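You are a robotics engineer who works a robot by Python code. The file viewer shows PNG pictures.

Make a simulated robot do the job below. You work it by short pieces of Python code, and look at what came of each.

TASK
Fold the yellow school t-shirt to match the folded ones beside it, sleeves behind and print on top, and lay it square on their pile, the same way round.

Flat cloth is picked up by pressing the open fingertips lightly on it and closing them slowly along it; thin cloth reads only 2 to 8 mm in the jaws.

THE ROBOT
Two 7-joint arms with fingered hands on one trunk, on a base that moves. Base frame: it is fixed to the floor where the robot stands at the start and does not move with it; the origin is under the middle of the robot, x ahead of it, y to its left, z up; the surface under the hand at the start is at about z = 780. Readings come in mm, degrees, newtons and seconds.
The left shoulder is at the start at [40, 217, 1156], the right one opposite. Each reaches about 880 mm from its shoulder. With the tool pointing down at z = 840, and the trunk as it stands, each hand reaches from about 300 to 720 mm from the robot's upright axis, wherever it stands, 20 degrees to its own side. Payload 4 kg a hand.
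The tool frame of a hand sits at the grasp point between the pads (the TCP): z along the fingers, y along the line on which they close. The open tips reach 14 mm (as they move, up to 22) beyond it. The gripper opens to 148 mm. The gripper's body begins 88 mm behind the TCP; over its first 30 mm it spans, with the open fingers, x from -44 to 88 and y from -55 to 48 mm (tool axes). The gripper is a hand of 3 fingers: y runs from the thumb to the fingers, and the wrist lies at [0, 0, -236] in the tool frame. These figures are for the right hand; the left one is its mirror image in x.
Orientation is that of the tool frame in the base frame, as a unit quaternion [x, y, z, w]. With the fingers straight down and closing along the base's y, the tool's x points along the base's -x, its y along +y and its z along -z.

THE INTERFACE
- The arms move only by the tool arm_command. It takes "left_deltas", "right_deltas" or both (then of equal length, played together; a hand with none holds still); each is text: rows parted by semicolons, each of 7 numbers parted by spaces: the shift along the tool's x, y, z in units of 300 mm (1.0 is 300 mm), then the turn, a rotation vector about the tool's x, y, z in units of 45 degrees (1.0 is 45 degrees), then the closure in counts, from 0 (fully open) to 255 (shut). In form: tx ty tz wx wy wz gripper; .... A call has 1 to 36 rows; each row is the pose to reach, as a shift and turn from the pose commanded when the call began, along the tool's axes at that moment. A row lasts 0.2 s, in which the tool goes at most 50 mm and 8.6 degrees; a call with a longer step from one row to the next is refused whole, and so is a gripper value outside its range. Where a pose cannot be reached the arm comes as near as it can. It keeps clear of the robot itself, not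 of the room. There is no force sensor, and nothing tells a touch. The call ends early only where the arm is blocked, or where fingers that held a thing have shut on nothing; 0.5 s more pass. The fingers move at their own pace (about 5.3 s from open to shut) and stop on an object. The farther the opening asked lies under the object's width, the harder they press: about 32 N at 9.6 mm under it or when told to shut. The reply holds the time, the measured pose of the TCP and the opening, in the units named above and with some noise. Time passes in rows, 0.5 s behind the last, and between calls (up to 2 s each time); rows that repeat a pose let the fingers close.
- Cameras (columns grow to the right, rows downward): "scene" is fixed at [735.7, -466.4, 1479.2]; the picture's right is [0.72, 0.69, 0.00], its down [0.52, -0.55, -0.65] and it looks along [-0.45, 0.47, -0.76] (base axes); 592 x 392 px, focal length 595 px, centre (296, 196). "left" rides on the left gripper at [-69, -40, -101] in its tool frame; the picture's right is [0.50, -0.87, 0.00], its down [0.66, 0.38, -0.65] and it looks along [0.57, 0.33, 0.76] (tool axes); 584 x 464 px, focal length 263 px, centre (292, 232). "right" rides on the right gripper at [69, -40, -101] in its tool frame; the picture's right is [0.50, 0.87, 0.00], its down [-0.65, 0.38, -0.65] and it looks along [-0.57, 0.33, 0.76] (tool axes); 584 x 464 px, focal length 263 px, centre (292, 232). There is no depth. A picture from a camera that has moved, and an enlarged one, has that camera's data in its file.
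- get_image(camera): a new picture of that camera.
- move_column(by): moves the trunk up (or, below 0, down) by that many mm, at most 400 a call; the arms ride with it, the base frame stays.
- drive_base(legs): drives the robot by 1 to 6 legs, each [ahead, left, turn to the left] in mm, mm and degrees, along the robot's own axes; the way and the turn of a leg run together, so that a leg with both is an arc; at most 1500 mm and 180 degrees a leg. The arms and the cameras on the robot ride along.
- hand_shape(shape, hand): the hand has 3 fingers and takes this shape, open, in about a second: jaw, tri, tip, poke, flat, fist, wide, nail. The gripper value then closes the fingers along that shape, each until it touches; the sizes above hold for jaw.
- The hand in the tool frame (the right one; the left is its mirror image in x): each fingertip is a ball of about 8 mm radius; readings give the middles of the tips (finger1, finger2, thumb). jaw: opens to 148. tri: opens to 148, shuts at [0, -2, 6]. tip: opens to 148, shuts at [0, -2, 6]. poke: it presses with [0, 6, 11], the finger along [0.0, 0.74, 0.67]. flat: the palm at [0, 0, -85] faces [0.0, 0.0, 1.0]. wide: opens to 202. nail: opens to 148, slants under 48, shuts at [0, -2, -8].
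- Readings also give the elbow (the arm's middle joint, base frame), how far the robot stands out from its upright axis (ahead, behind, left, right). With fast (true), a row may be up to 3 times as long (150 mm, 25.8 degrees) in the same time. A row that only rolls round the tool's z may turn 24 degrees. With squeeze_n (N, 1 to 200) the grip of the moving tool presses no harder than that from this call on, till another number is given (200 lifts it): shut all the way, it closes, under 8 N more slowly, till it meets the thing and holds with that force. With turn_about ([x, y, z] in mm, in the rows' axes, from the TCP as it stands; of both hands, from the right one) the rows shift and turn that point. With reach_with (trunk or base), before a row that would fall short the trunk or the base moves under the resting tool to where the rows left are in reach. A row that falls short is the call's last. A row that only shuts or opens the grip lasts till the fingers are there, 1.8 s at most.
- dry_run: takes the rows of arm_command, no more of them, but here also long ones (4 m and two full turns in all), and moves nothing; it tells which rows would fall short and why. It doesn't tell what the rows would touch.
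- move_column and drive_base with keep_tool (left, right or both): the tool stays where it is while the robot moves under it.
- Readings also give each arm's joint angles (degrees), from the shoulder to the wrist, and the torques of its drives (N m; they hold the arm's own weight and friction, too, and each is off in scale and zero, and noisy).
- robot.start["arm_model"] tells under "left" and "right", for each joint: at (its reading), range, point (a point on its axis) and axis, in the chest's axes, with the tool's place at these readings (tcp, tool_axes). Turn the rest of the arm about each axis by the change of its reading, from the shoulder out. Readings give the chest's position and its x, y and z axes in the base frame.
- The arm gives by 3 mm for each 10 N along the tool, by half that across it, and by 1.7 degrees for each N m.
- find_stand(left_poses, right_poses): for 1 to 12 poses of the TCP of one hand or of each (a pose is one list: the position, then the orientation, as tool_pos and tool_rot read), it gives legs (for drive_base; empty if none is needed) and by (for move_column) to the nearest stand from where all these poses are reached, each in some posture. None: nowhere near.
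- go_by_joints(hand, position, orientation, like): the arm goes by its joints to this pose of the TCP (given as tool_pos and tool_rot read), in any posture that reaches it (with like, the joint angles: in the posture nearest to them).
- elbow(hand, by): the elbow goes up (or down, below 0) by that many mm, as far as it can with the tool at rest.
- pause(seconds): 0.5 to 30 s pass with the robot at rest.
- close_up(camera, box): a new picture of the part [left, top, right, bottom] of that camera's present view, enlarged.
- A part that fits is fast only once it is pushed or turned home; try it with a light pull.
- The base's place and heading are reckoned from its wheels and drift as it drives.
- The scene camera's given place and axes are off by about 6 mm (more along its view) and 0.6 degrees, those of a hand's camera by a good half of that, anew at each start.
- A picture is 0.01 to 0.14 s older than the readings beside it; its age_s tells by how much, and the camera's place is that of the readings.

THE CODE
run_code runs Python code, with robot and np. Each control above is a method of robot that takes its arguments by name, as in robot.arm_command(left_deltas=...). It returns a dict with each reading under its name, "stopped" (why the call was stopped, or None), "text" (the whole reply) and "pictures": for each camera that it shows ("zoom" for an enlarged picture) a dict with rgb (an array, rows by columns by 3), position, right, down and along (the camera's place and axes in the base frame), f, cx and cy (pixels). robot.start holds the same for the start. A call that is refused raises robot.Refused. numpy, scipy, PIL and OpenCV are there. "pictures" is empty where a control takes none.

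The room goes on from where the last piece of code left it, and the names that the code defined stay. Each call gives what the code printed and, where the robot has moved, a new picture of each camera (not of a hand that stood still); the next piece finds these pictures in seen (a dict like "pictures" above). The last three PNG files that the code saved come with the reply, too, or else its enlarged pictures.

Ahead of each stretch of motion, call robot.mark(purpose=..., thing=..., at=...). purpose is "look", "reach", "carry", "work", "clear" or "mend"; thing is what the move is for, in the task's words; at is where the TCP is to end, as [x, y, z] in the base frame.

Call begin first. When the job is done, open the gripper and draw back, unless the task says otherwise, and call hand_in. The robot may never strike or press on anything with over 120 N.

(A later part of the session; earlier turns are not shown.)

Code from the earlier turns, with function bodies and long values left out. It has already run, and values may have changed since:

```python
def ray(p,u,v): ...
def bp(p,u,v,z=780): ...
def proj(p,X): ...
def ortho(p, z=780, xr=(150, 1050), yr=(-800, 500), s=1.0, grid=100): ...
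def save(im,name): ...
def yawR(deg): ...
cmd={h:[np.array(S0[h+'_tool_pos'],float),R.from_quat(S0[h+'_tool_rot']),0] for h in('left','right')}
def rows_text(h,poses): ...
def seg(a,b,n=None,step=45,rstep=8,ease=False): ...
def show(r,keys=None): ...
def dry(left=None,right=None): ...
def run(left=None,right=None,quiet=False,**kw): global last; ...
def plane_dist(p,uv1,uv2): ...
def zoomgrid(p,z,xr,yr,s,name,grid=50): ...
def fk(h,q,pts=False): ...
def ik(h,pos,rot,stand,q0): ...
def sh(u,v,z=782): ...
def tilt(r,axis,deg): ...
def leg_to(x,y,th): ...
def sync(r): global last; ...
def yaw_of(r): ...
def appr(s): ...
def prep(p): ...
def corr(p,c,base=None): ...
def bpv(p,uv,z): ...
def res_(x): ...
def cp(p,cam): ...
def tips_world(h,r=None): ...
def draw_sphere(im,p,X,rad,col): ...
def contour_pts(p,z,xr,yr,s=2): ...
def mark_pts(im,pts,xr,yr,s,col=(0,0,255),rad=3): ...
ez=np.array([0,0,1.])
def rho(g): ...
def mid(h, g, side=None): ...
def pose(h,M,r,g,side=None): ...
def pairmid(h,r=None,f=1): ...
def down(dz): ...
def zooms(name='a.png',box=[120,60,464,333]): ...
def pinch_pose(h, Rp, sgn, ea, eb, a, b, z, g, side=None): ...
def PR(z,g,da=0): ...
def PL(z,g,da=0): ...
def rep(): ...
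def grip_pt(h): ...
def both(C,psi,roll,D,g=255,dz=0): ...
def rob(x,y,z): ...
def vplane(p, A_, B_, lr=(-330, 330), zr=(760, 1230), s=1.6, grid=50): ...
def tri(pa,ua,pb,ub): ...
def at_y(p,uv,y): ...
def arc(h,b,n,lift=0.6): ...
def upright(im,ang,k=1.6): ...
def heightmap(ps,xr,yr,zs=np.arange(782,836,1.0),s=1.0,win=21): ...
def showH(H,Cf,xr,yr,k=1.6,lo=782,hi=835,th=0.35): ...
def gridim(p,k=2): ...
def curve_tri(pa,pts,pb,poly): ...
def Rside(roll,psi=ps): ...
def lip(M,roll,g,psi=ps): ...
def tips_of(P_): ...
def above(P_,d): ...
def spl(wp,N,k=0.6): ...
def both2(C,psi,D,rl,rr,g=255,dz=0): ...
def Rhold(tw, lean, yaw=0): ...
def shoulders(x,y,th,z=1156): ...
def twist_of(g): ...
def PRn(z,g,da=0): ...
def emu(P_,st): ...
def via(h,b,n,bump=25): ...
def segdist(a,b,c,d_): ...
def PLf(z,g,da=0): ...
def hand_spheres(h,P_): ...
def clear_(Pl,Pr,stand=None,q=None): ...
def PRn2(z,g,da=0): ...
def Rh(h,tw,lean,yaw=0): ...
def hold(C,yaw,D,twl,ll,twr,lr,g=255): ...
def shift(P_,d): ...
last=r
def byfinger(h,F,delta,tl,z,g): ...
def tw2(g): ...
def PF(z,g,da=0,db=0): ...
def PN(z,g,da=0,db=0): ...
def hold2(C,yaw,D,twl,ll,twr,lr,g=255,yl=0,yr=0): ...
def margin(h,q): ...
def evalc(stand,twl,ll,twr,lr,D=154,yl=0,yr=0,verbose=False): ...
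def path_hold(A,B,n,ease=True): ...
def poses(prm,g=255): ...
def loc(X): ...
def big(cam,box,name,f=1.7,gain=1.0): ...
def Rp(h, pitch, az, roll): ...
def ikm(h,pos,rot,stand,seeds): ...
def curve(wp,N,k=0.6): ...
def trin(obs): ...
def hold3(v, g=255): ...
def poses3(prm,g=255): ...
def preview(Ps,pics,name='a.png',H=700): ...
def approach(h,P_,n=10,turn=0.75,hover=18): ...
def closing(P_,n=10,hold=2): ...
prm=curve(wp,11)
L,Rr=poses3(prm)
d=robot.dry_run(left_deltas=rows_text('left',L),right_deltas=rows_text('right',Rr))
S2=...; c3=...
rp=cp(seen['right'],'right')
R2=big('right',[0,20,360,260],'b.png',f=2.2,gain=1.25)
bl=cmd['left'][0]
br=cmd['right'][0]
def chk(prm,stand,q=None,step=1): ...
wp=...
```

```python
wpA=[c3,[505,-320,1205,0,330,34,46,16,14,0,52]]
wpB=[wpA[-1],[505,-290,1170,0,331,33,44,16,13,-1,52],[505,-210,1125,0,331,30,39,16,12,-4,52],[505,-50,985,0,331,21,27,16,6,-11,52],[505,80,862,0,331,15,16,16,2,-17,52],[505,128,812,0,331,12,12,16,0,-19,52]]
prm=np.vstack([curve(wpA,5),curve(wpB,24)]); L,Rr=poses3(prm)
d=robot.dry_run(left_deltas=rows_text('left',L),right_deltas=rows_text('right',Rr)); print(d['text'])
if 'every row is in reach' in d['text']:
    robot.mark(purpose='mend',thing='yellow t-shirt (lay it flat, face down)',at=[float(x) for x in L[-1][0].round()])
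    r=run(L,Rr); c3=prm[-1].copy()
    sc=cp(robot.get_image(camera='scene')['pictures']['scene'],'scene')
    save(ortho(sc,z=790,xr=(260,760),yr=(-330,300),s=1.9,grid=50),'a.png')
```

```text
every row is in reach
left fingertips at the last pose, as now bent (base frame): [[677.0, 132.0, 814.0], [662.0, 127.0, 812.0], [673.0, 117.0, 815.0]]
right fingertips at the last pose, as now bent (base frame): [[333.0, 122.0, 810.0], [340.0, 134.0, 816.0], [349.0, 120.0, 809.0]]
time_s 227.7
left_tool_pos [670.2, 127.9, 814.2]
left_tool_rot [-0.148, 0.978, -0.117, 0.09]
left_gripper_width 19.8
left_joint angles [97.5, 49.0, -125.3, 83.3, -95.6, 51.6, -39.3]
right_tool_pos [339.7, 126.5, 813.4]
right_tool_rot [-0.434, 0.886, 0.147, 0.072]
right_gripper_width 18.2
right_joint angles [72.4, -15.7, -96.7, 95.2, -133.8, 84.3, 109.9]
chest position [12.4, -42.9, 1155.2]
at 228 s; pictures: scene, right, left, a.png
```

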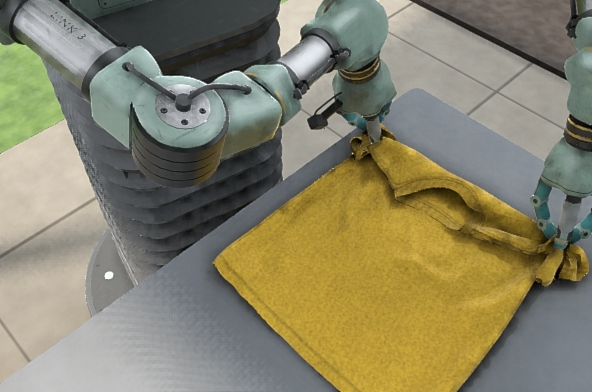

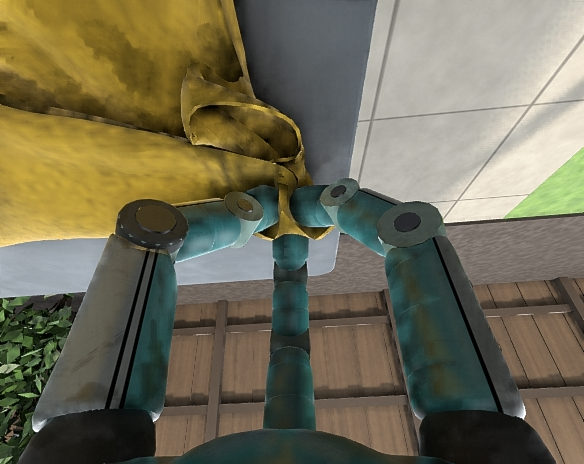

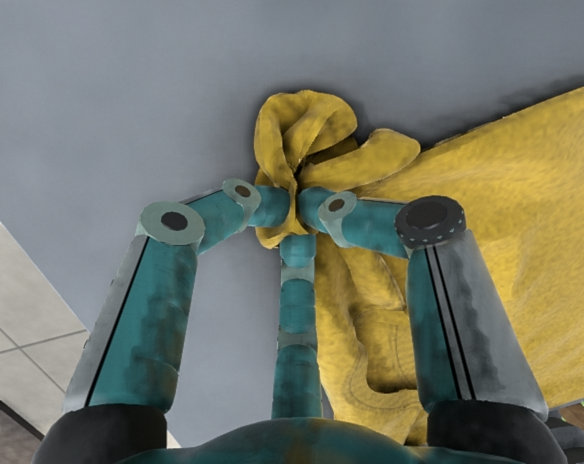

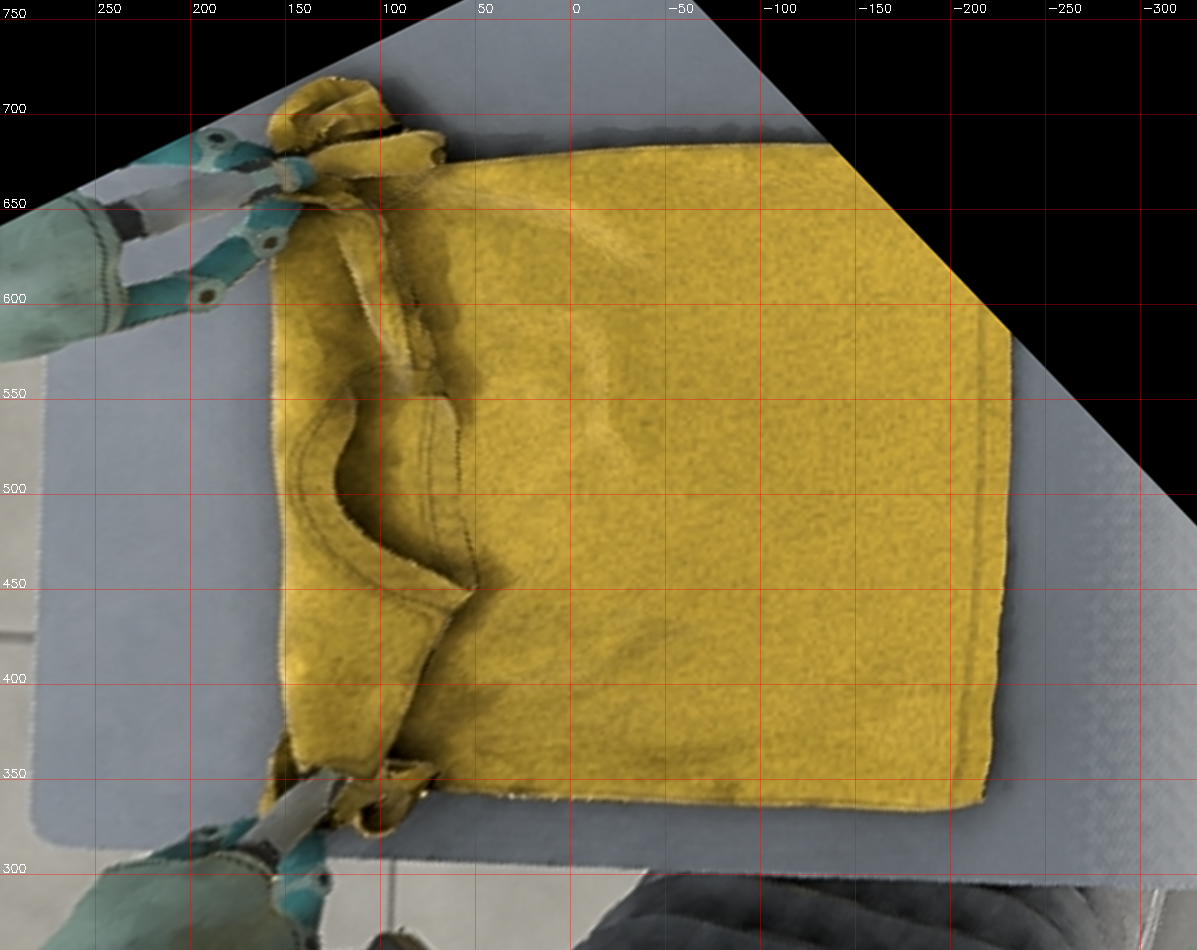

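```python
S2=big('scene',[340,115,592,295],'a.png',f=2.0,gain=1.3)
L2=big('left',[305,235,445,450],'b.png',f=2.0,gain=1.15)
R2=big('right',[0,20,330,260],'c.png',f=1.8,gain=1.15)
```

```text
at 228 s; pictures: a.png, b.png, c.png
```

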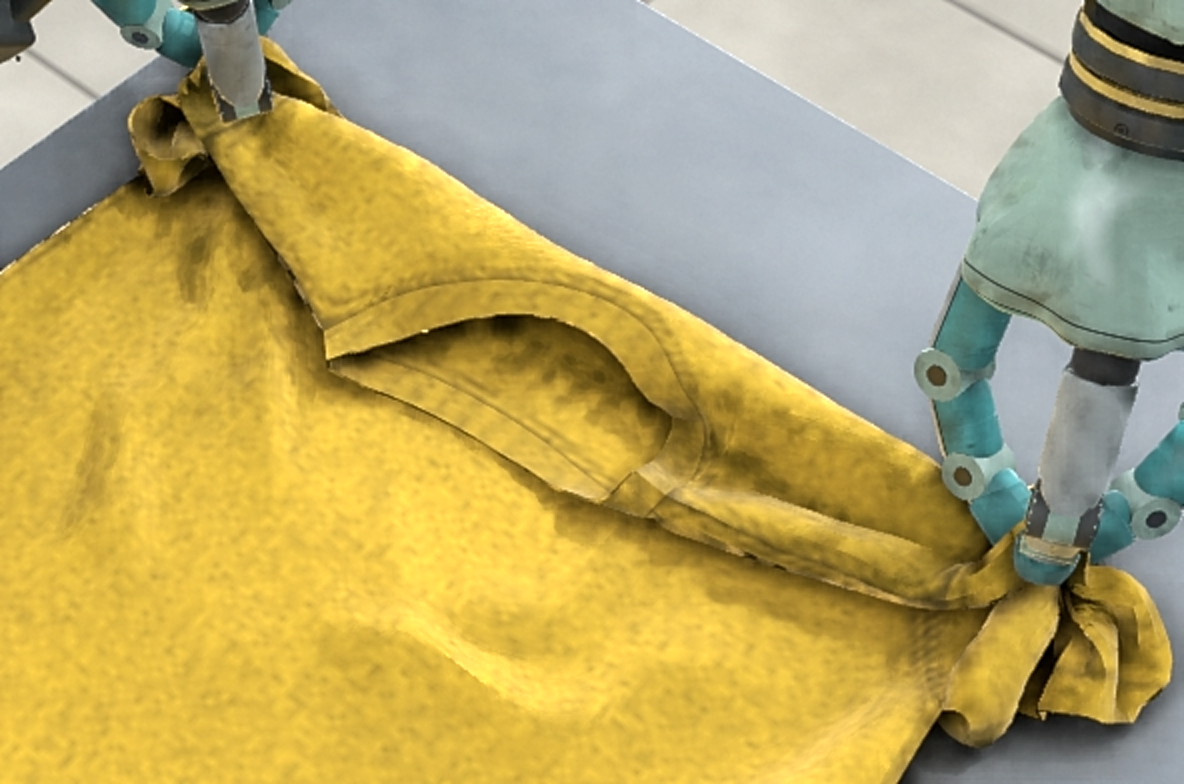

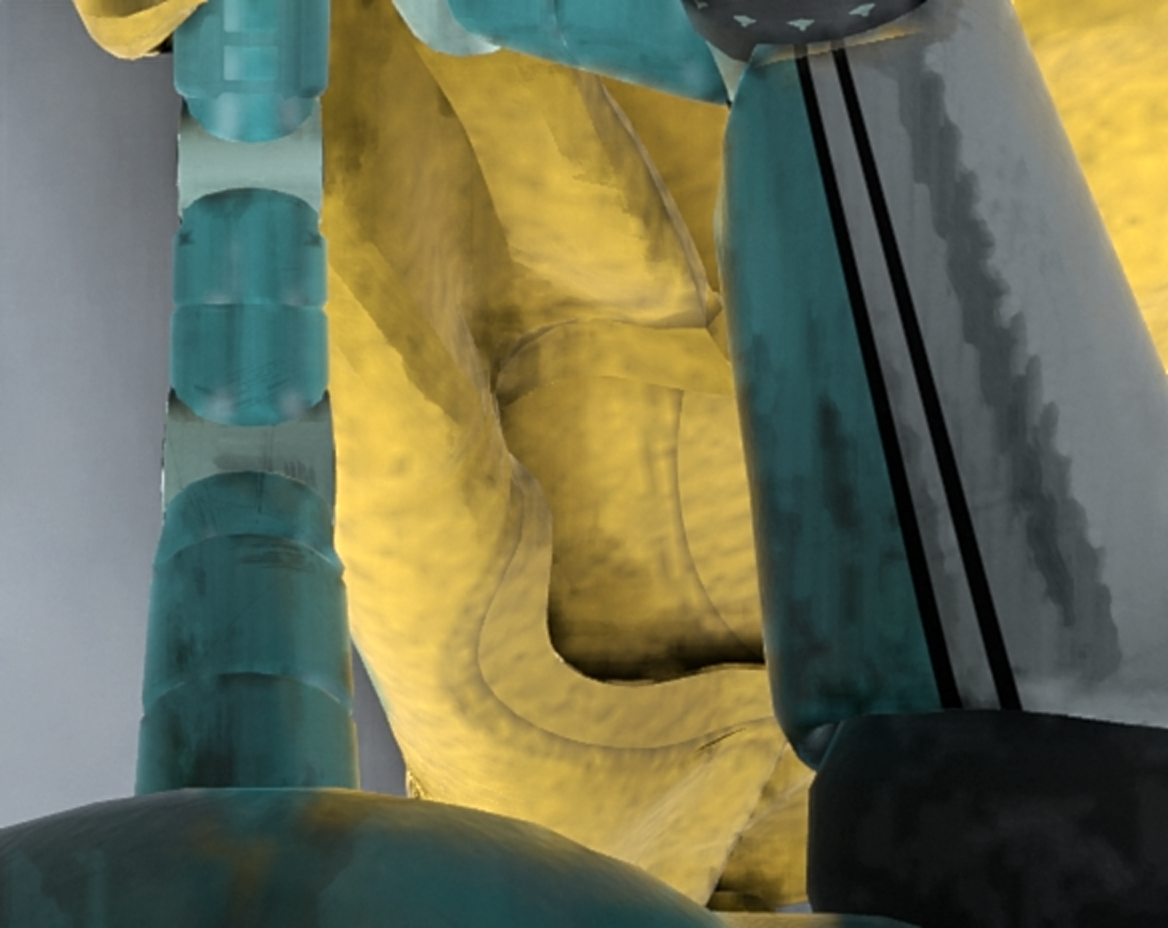

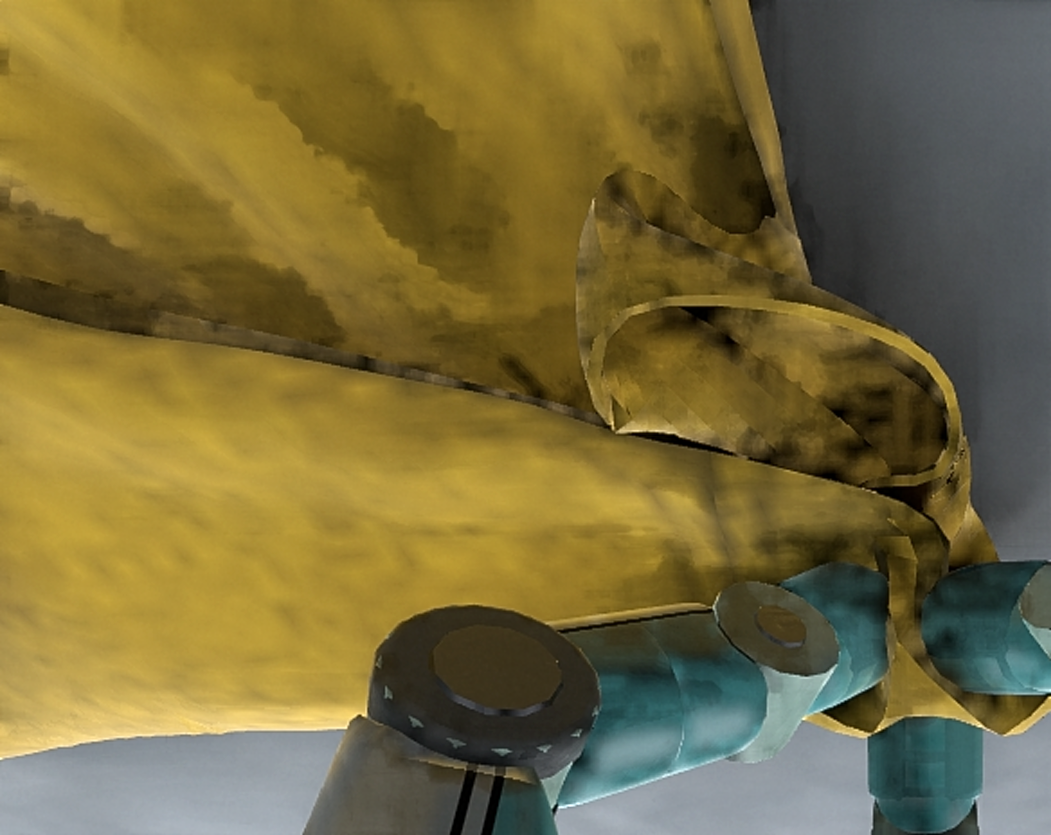

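```python
p0,r0,_=cmd['left']
p1=p0+np.array([2,10,-7.])
L=[[p0+(p1-p0)*s,r0,g] for s,g in((.5,250),(1,232),(1,214),(1,200))]+[[p1+ez*d,r0,g] for d,g in((4,190),(14,184),(32,182),(52,182))]
tgt=[np.array([590,100,872.]),tilt(yawR(14),[1,0,0],-3),182]
L+=seg(L[-1],tgt,n=5)
robot.mark(purpose='mend',thing='yellow t-shirt collar (reach for the far shoulder seam)',at=[590,100,872])
r=run(L)
L2=big('left',[150,90,470,400],'b.png',f=2.0,gain=1.15)
S2=big('scene',[340,115,592,295],'a.png',f=2.0,gain=1.3)
```

```text
time_s 231.8
left_tool_pos [589.9, 99.4, 872.5]
left_tool_rot [-0.122, 0.992, -0.027, -0.003]
left_gripper_width 40.3
left_joint angles [107.0, 45.6, -126.0, 94.8, -98.5, 74.4, -38.4]
right_tool_pos [339.7, 126.6, 813.4]
right_tool_rot [-0.434, 0.886, 0.147, 0.072]
right_gripper_width 18.2
right_joint angles [72.2, -15.7, -96.8, 95.0, -133.9, 84.2, 109.8]
chest position [12.3, -42.9, 1156.5]
at 232 s; pictures: scene, left, b.png, a.png
```

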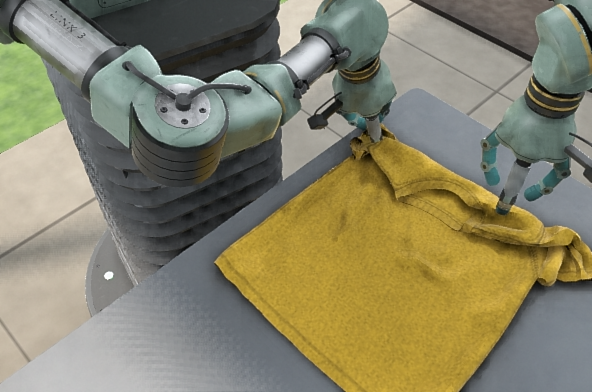

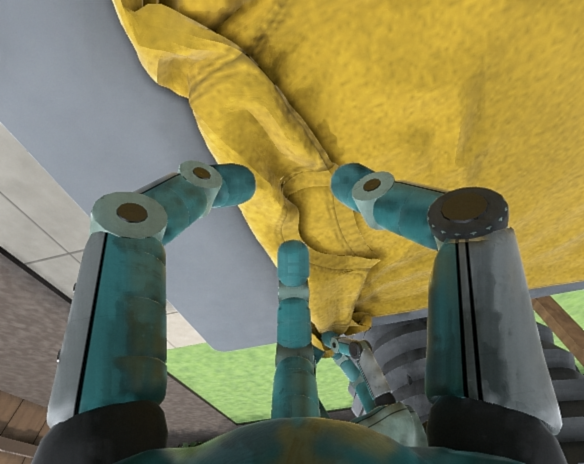

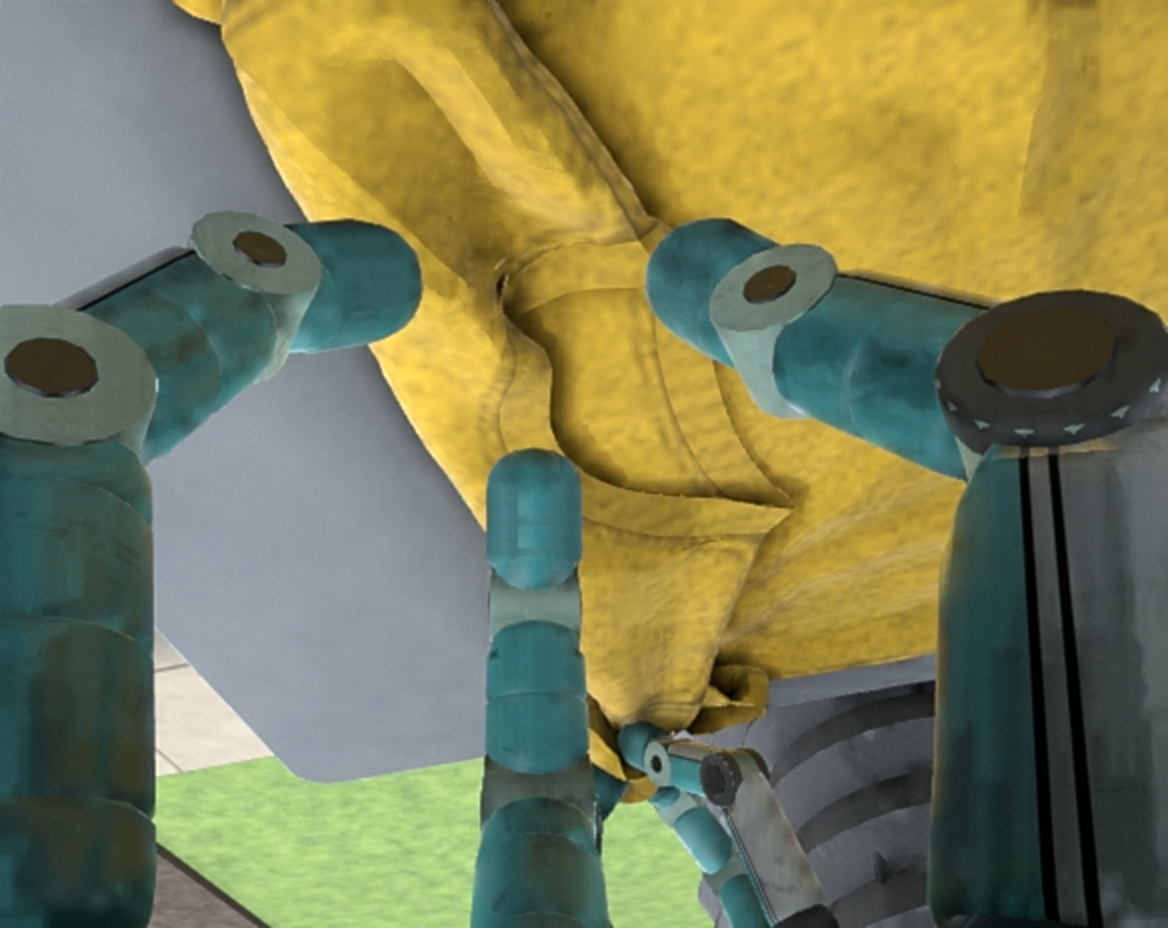

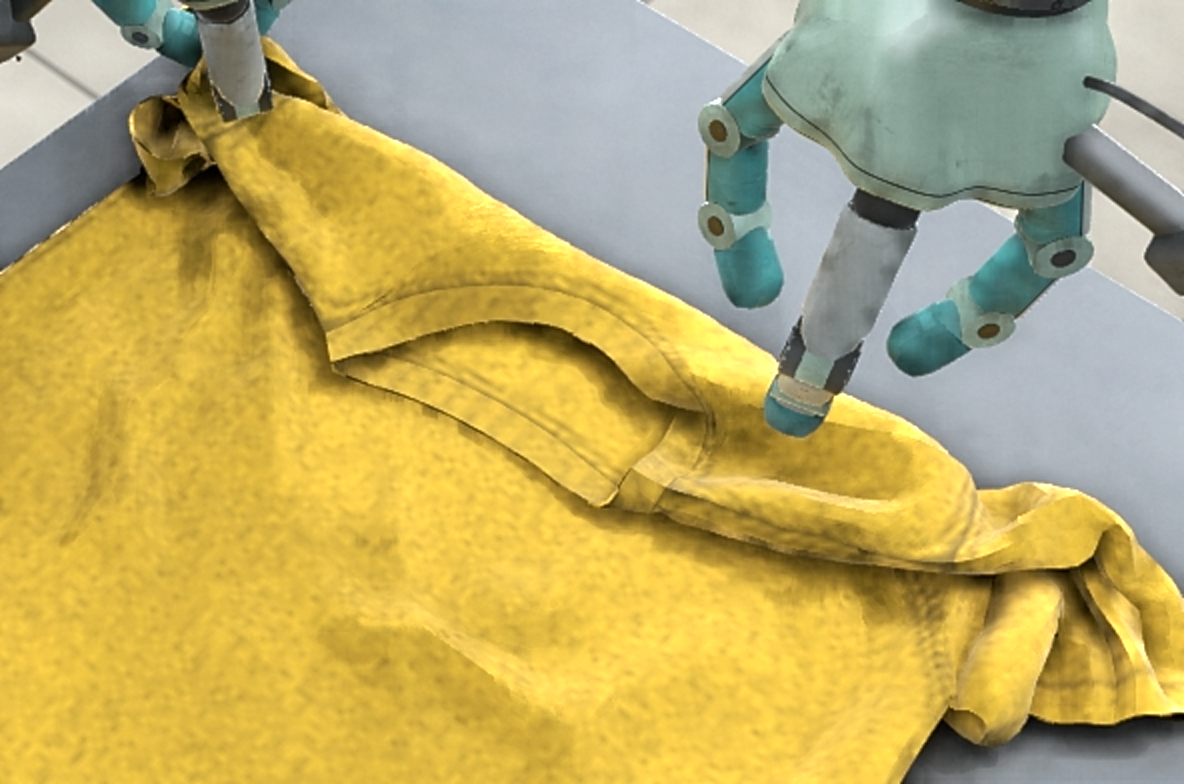

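```python
L3=big('left',[150,20,350,200],'c.png',f=1.8,gain=1.15)
for nm,obs in [('far collar/shoulder seam',[(S2,(660,510)),(L2,(640,238))]),('near tip',[(S2,(332,362)),(L2,(790,510))]),('crest at collar seam',[(S2,(675,483)),(L2,(585,240))]),('groove',[(S2,(712,412)),(L2,(500,283))]),('crest end',[(S2,(890,502)),(L2,(385,58))])]:
    print(nm,*trin(obs))
xr=(500,700); yr=(20,170)
H,Cf=heightmap([S2,L2,L3],xr,yr,zs=np.arange(782,830,1.0),win=15)
save(np.hstack([showH(H,Cf,xr,yr,k=3.5,hi=830,th=0.4),ortho(S2,805,xr,yr,3.5,25),ortho(cp(robot.get_image(camera='left')['pictures']['left'],'left'),805,xr,yr,3.5,25)]),'a.png')
```

```text
far collar/shoulder seam [566.9  73.4 794.6] [1.4, 1.4]
near tip [453.6  45.8 797.1] [0.5, 0.5]
crest at collar seam [565.9  87.6 790.9] [1.2, 1.2]
groove [563.3 111.8 800.5] [3.9, 3.9]
crest end [625.  115.2 808.4] [1.6, 1.6]
at 232 s; pictures: c.png, a.png
```

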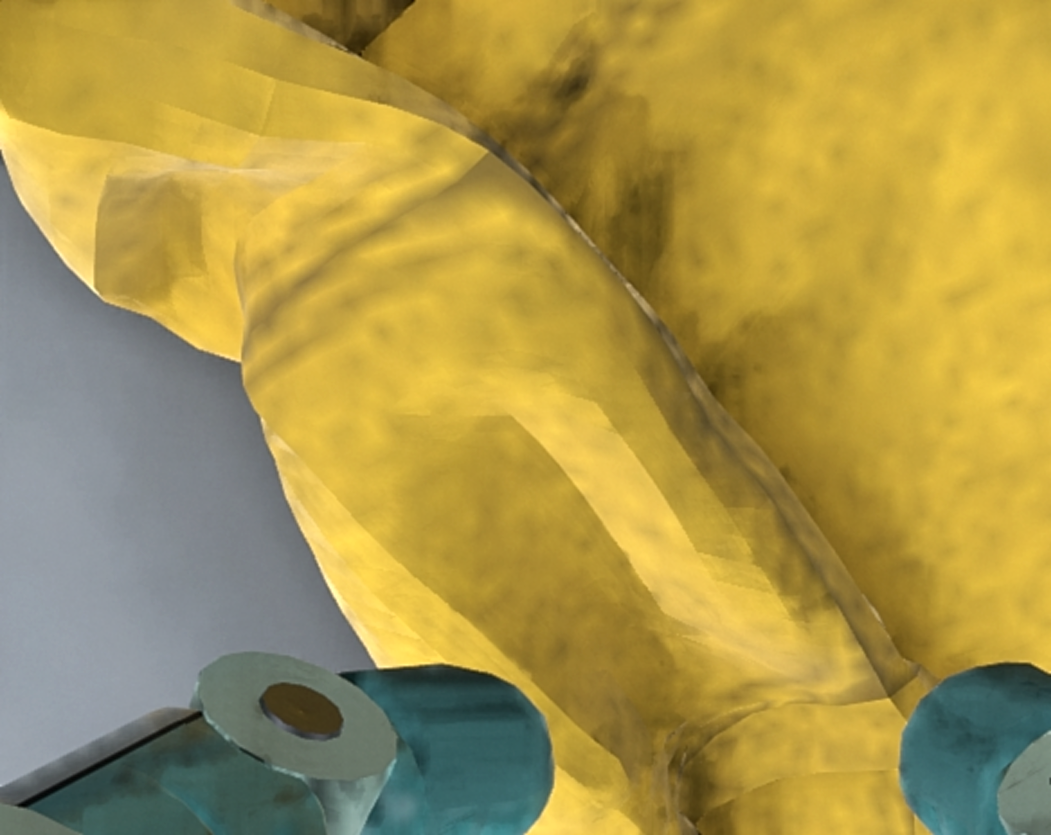

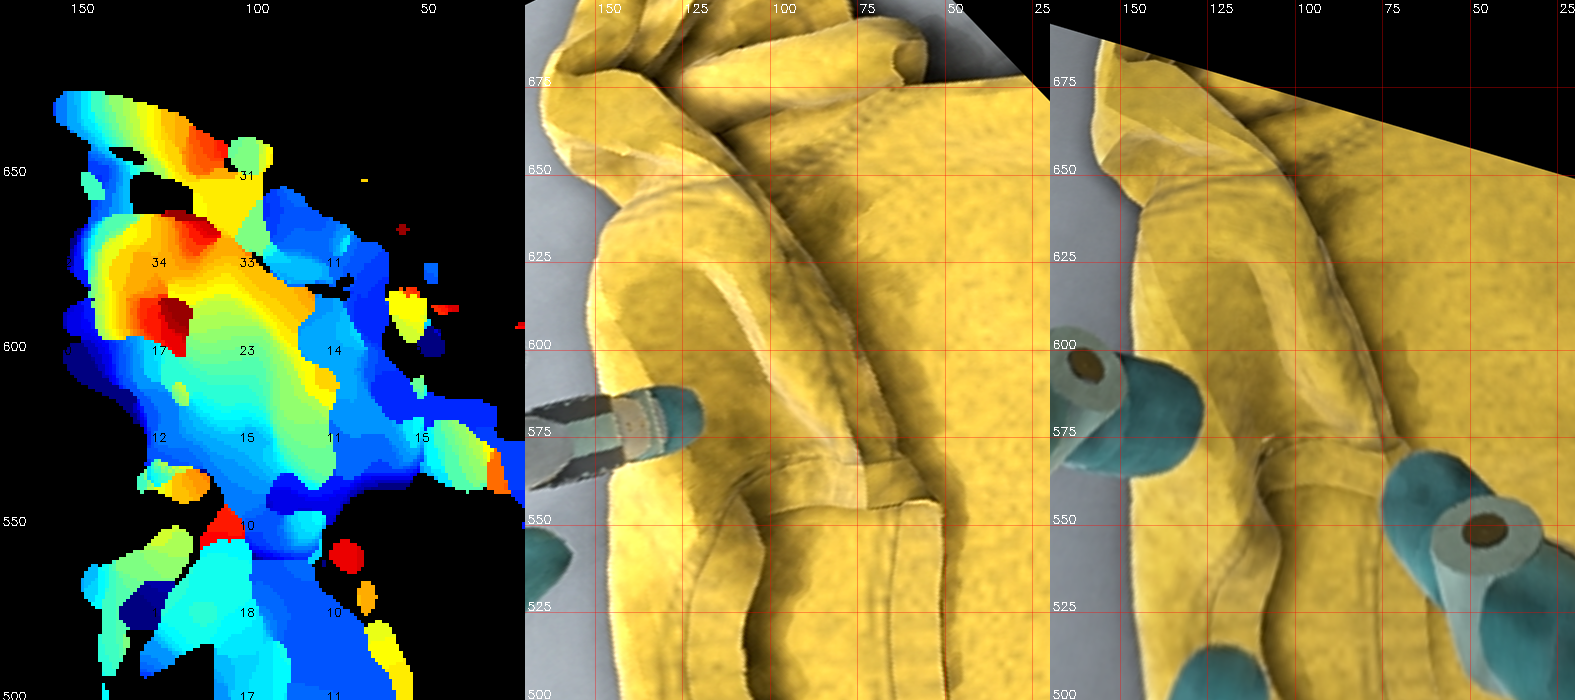

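```python
Pl=[np.array([590,92,805.]),tilt(yawR(27),[1,0,0],-5),184]
L=approach('left',Pl,7)+closing(Pl,8,2)
L+=seg(L[-1],shift(L[-1],np.array([-2,18,40.])),n=4,ease=True)
robot.mark(purpose='mend',thing='yellow t-shirt collar (pinch the far shoulder seam)',at=[588,110,845])
r=run(L); rep(); print(last['left_fingertips'])
S2=big('scene',[340,115,592,295],'a.png',f=2.0,gain=1.3)
```

```text
time_s 237.7
left_tool_pos [588.1, 108.7, 845.5]
left_tool_rot [-0.231, 0.972, -0.044, -0.009]
left_gripper_width 16.0
left_joint angles [102.6, 48.3, -124.1, 94.7, -99.9, 71.1, -25.9]
right_tool_pos [339.7, 126.3, 813.5]
right_tool_rot [-0.434, 0.886, 0.147, 0.072]
right_gripper_width 18.2
right_joint angles [72.2, -15.7, -96.8, 95.1, -133.9, 84.2, 109.8]
chest position [12.3, -43.1, 1156.5]
left cmd [588. 110. 845.] meas [588.1, 108.7, 845.5] 
 [[592.25 112.25 845.39]
 [583.09 107.52 845.49]
 [591.07 102.33 845.48]]
right cmd [340.29 126.77 813.69] meas [339.7, 126.3, 813.5] 
 [[332.34 122.32 809.92]
 [340.23 134.63 814.44]
 [348.72 121.06 808.75]]
[[-5.3, 1.3, -0.2], [5.0, 1.2, 0.1], [0.2, -7.0, 0.6]]
at 238 s; pictures: scene, left, a.png
```

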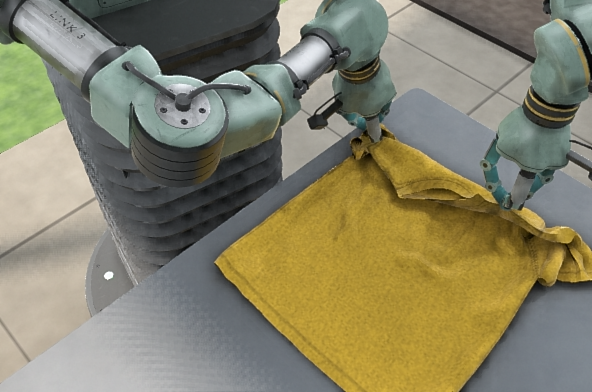

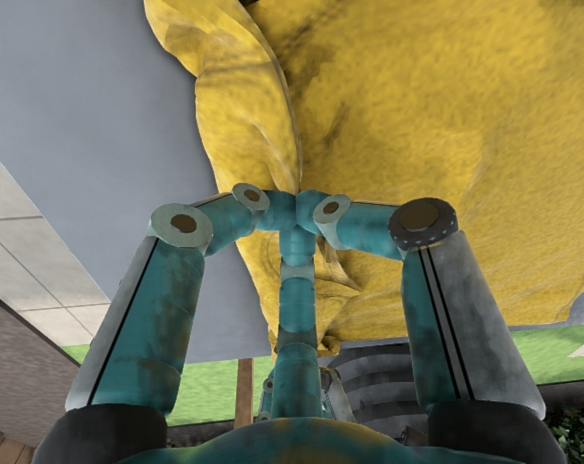

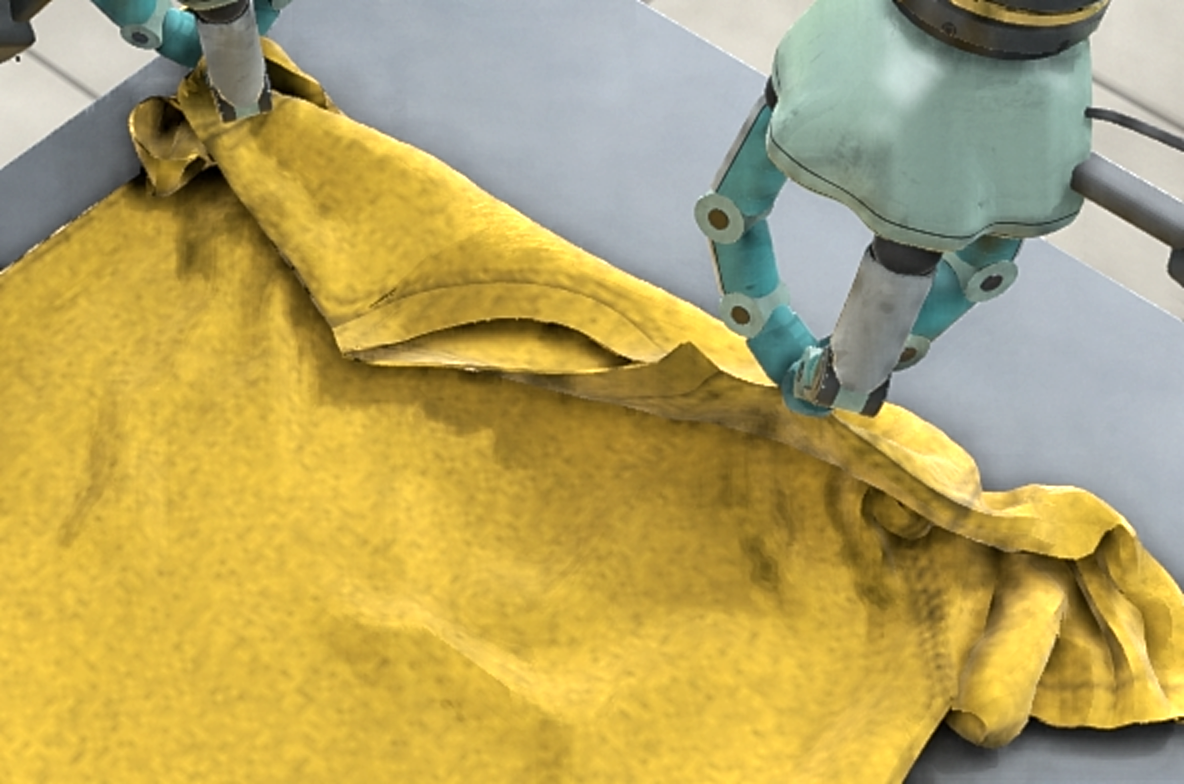

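```python
pl=curve([list(cmd['left'][0])+[5],[586,150,872,12],[584,200,858,22],[585,236,816,30]],11)
pr=curve([list(cmd['right'][0])+[-19],[341,135,845,-19],[342,152,848,-19],[342,168,818,-19]],11)
L=[[p[:3],tilt(yawR(27),[1,0,0],-p[3]),255] for p in pl]
Rr=[[p[:3],cmd['right'][1],255] for p in pr]
d=robot.dry_run(left_deltas=rows_text('left',L),right_deltas=rows_text('right',Rr)); print(d['text'])
if 'every row is in reach' in d['text']:
    robot.mark(purpose='mend',thing='yellow t-shirt collar (turn it forward, flat)',at=[585,236,816])
    r=run(L,Rr)
    sc=cp(robot.get_image(camera='scene')['pictures']['scene'],'scene')
    save(ortho(sc,z=790,xr=(260,760),yr=(-330,300),s=1.9,grid=50),'a.png')
```

```text
every row is in reach
left fingertips at the last pose, as now bent (base frame): [[589.0, 239.0, 814.0], [580.0, 234.0, 817.0], [588.0, 229.0, 819.0]]
right fingertips at the last pose, as now bent (base frame): [[334.0, 164.0, 815.0], [342.0, 176.0, 819.0], [350.0, 162.0, 813.0]]
time_s 240.6
left_tool_pos [584.9, 235.4, 815.7]
left_tool_rot [-0.225, 0.94, -0.252, -0.058]
left_gripper_width 16.0
left_joint angles [89.7, 70.0, -116.0, 80.9, -70.0, 63.9, -71.9]
right_tool_pos [341.9, 167.5, 818.4]
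right_tool_rot [-0.434, 0.886, 0.147, 0.072]
right_gripper_width 18.2
right_joint angles [72.2, -22.1, -96.3, 87.3, -132.7, 84.1, 108.3]
chest position [12.0, -42.0, 1156.3]
at 241 s; pictures: scene, right, left, a.png
```

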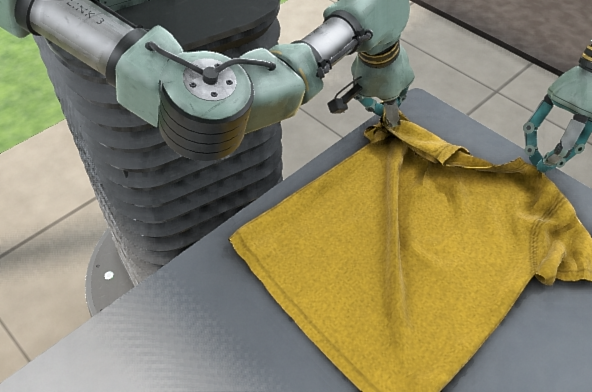

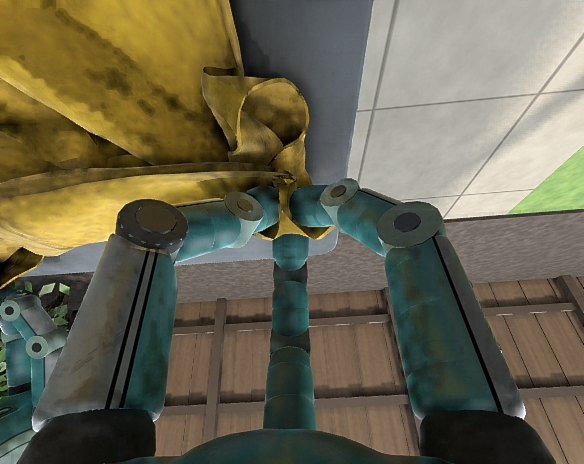

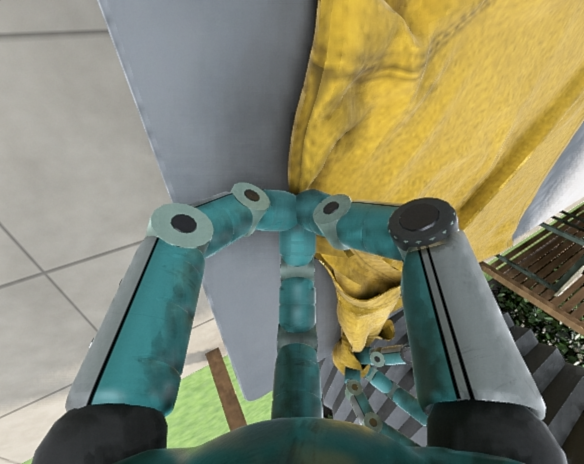

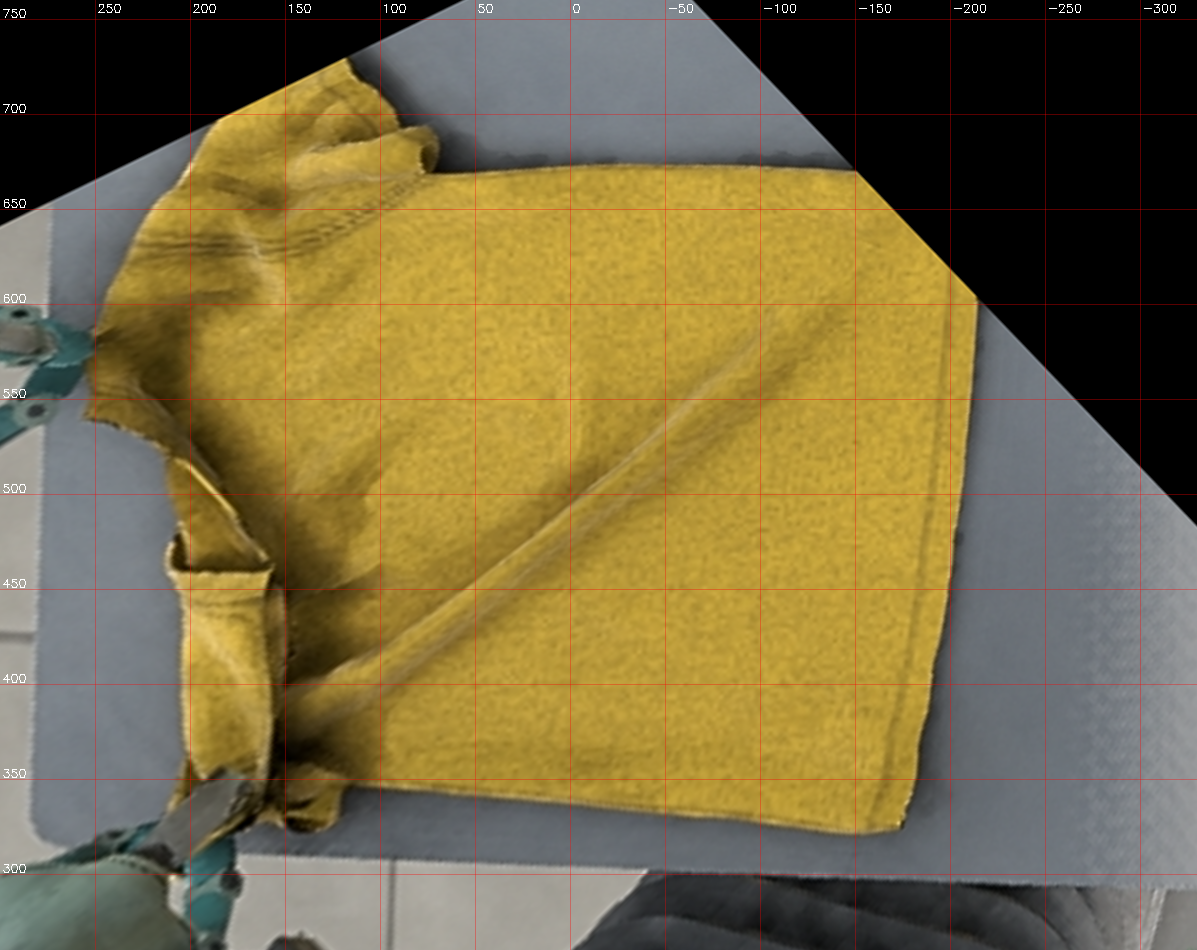

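```python
p0,r0,_=cmd['right']; p1=np.array([327,143,808.])
Rr=seg(cmd['right'],[p1,tilt(r0,[1,0,0],-5),255],n=4,ease=True); r1=Rr[-1][1]
Rr+=[[p1+np.array([0,0,d]),r1,g] for d,g in((0,235),(0,215),(2,200),(6,190),(18,184),(38,180),(60,176))]
tgt=[np.array([352,-150,880.]),yawR(75),168]
s=seg(Rr[-1],tgt,n=10,ease=True)
for i,p in enumerate(s): p[0]=p[0]+ez*20*np.sin(np.pi*(i+1)/10)
Rr+=s
d=robot.dry_run(right_deltas=rows_text('right',Rr)); print(d['text'])
if 'every row is in reach' in d['text']:
    robot.mark(purpose='reach',thing='yellow t-shirt near hem corner',at=[352,-150,880])
    r=run(None,Rr)
    sc=cp(robot.get_image(camera='scene')['pictures']['scene'],'scene')
    save(ortho(sc,z=790,xr=(260,760),yr=(-330,300),s=1.9,grid=50),'a.png')
    S2=big('scene',[330,80,592,255],'b.png',f=2.0,gain=1.3)
```

```text
every row is in reach
right fingertips at the last pose, as now bent (base frame): [[347.0, -158.0, 878.0], [349.0, -143.0, 878.0], [362.0, -154.0, 877.0]]
time_s 245.7
left_tool_pos [585.0, 235.4, 815.6]
left_tool_rot [-0.225, 0.94, -0.252, -0.058]
left_gripper_width 16.0
left_joint angles [89.6, 70.1, -115.9, 80.7, -69.8, 63.9, -72.3]
right_tool_pos [351.6, -150.6, 880.0]
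right_tool_rot [-0.607, 0.794, 0.001, 0.0]
right_gripper_width 49.0
right_joint angles [93.4, 14.7, -101.7, 120.3, -121.2, 94.3, 76.6]
chest position [11.9, -43.5, 1156.3]
at 246 s; pictures: scene, right, a.png, b.png
```

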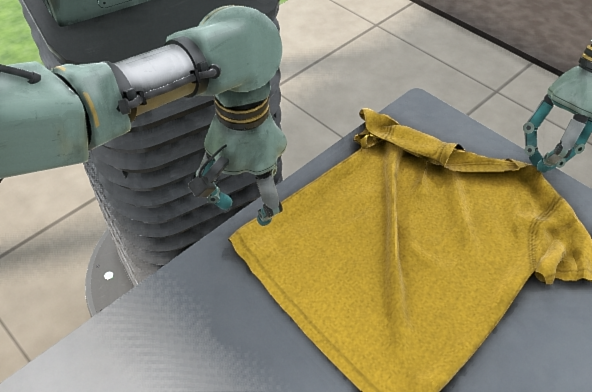

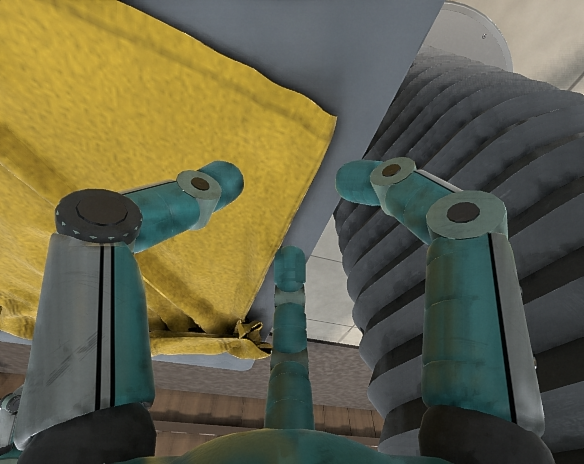

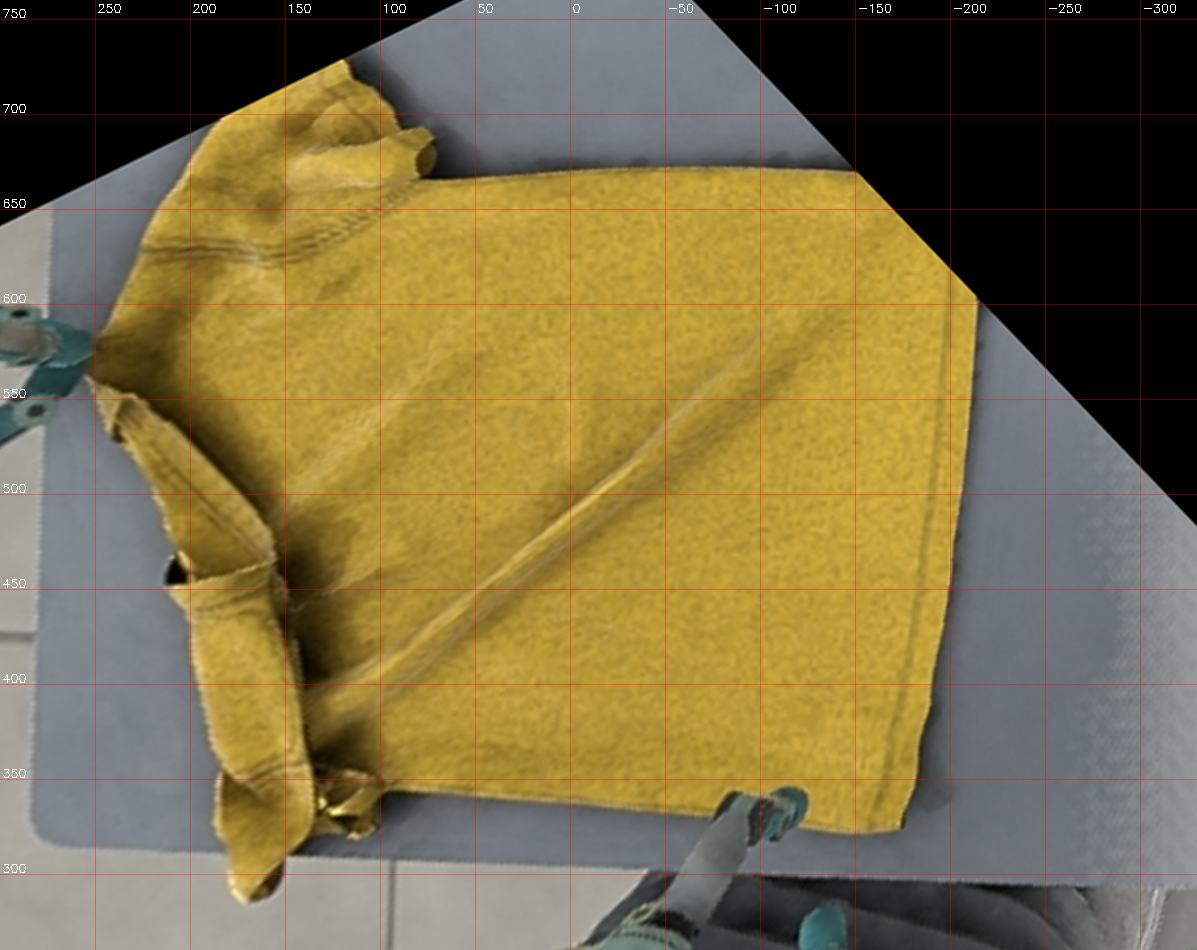

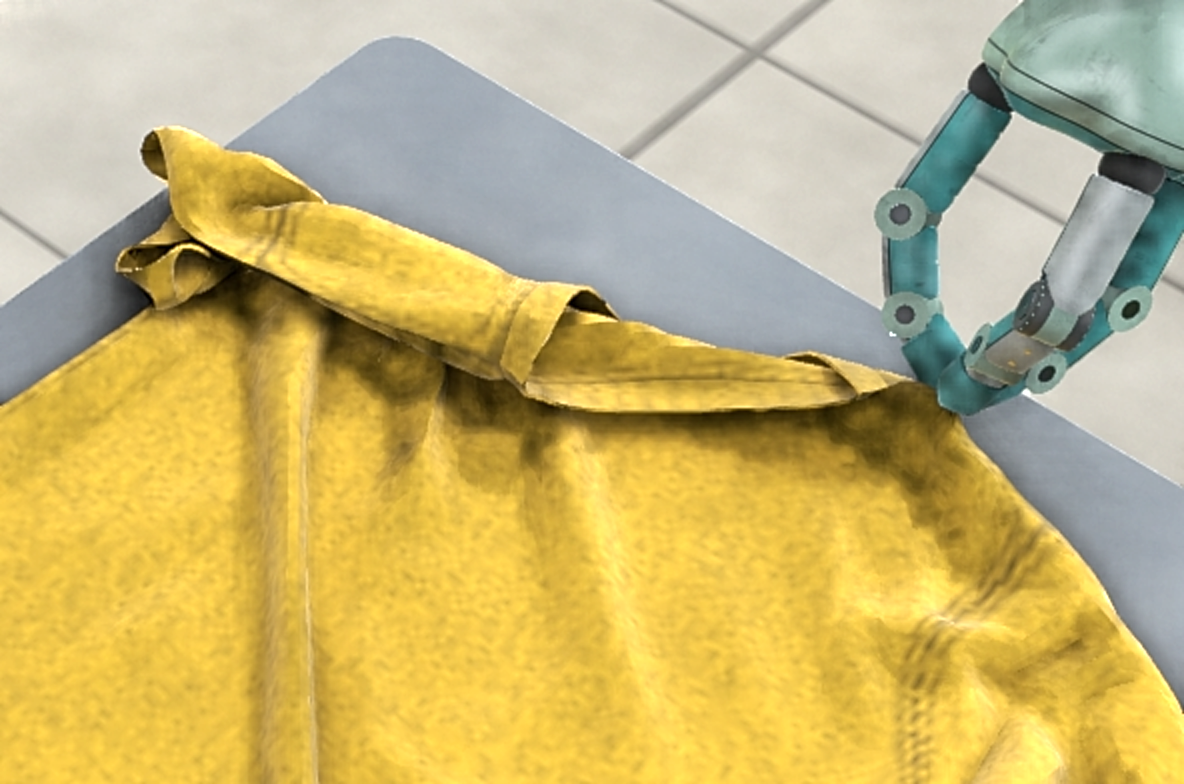

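```python
rp=cp(seen['right'],'right'); print('corner',bp(rp,336,117,786).round(),bp(rp,300,200,786).round(),bp(rp,250,72,786).round())
Pr=[np.array([343,-157,793.5]),yawR(75),168]
Rr=approach('right',Pr,7)+closing(Pr,10,2)
Rr+=seg(Rr[-1],shift(Rr[-1],np.array([2,-12,14.])),n=2)
Rr+=seg(Rr[-1],shift(Rr[-1],np.array([4,-32,2.])),n=4,ease=True)
robot.mark(purpose='work',thing='yellow t-shirt near hem corner (pinch, draw the side straight)',at=[349,-201,810])
r=run(None,Rr); print(last['right_fingertips'])
sc=cp(robot.get_image(camera='scene')['pictures']['scene'],'scene')
save(ortho(sc,z=790,xr=(260,760),yr=(-330,300),s=1.9,grid=50),'a.png')
```

```text
corner [ 324. -174.  786.] [ 330. -100.  786.] [ 388. -186.  786.]
time_s 253.4
left_tool_pos [585.0, 235.4, 815.6]
left_tool_rot [-0.225, 0.94, -0.252, -0.058]
left_gripper_width 16.0
left_joint angles [89.6, 70.1, -115.9, 80.7, -69.7, 63.9, -72.3]
right_tool_pos [348.5, -201.3, 809.5]
right_tool_rot [-0.607, 0.795, 0.001, 0.001]
right_gripper_width 18.6
right_joint angles [86.9, 21.9, -108.8, 120.4, -129.2, 88.4, 74.3]
chest position [11.9, -43.6, 1156.3]
[[7.5, 4.7, 1.8], [-7.4, 4.3, 1.1], [-0.4, -11.0, 1.7]]
at 253 s; pictures: scene, right, a.png
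```

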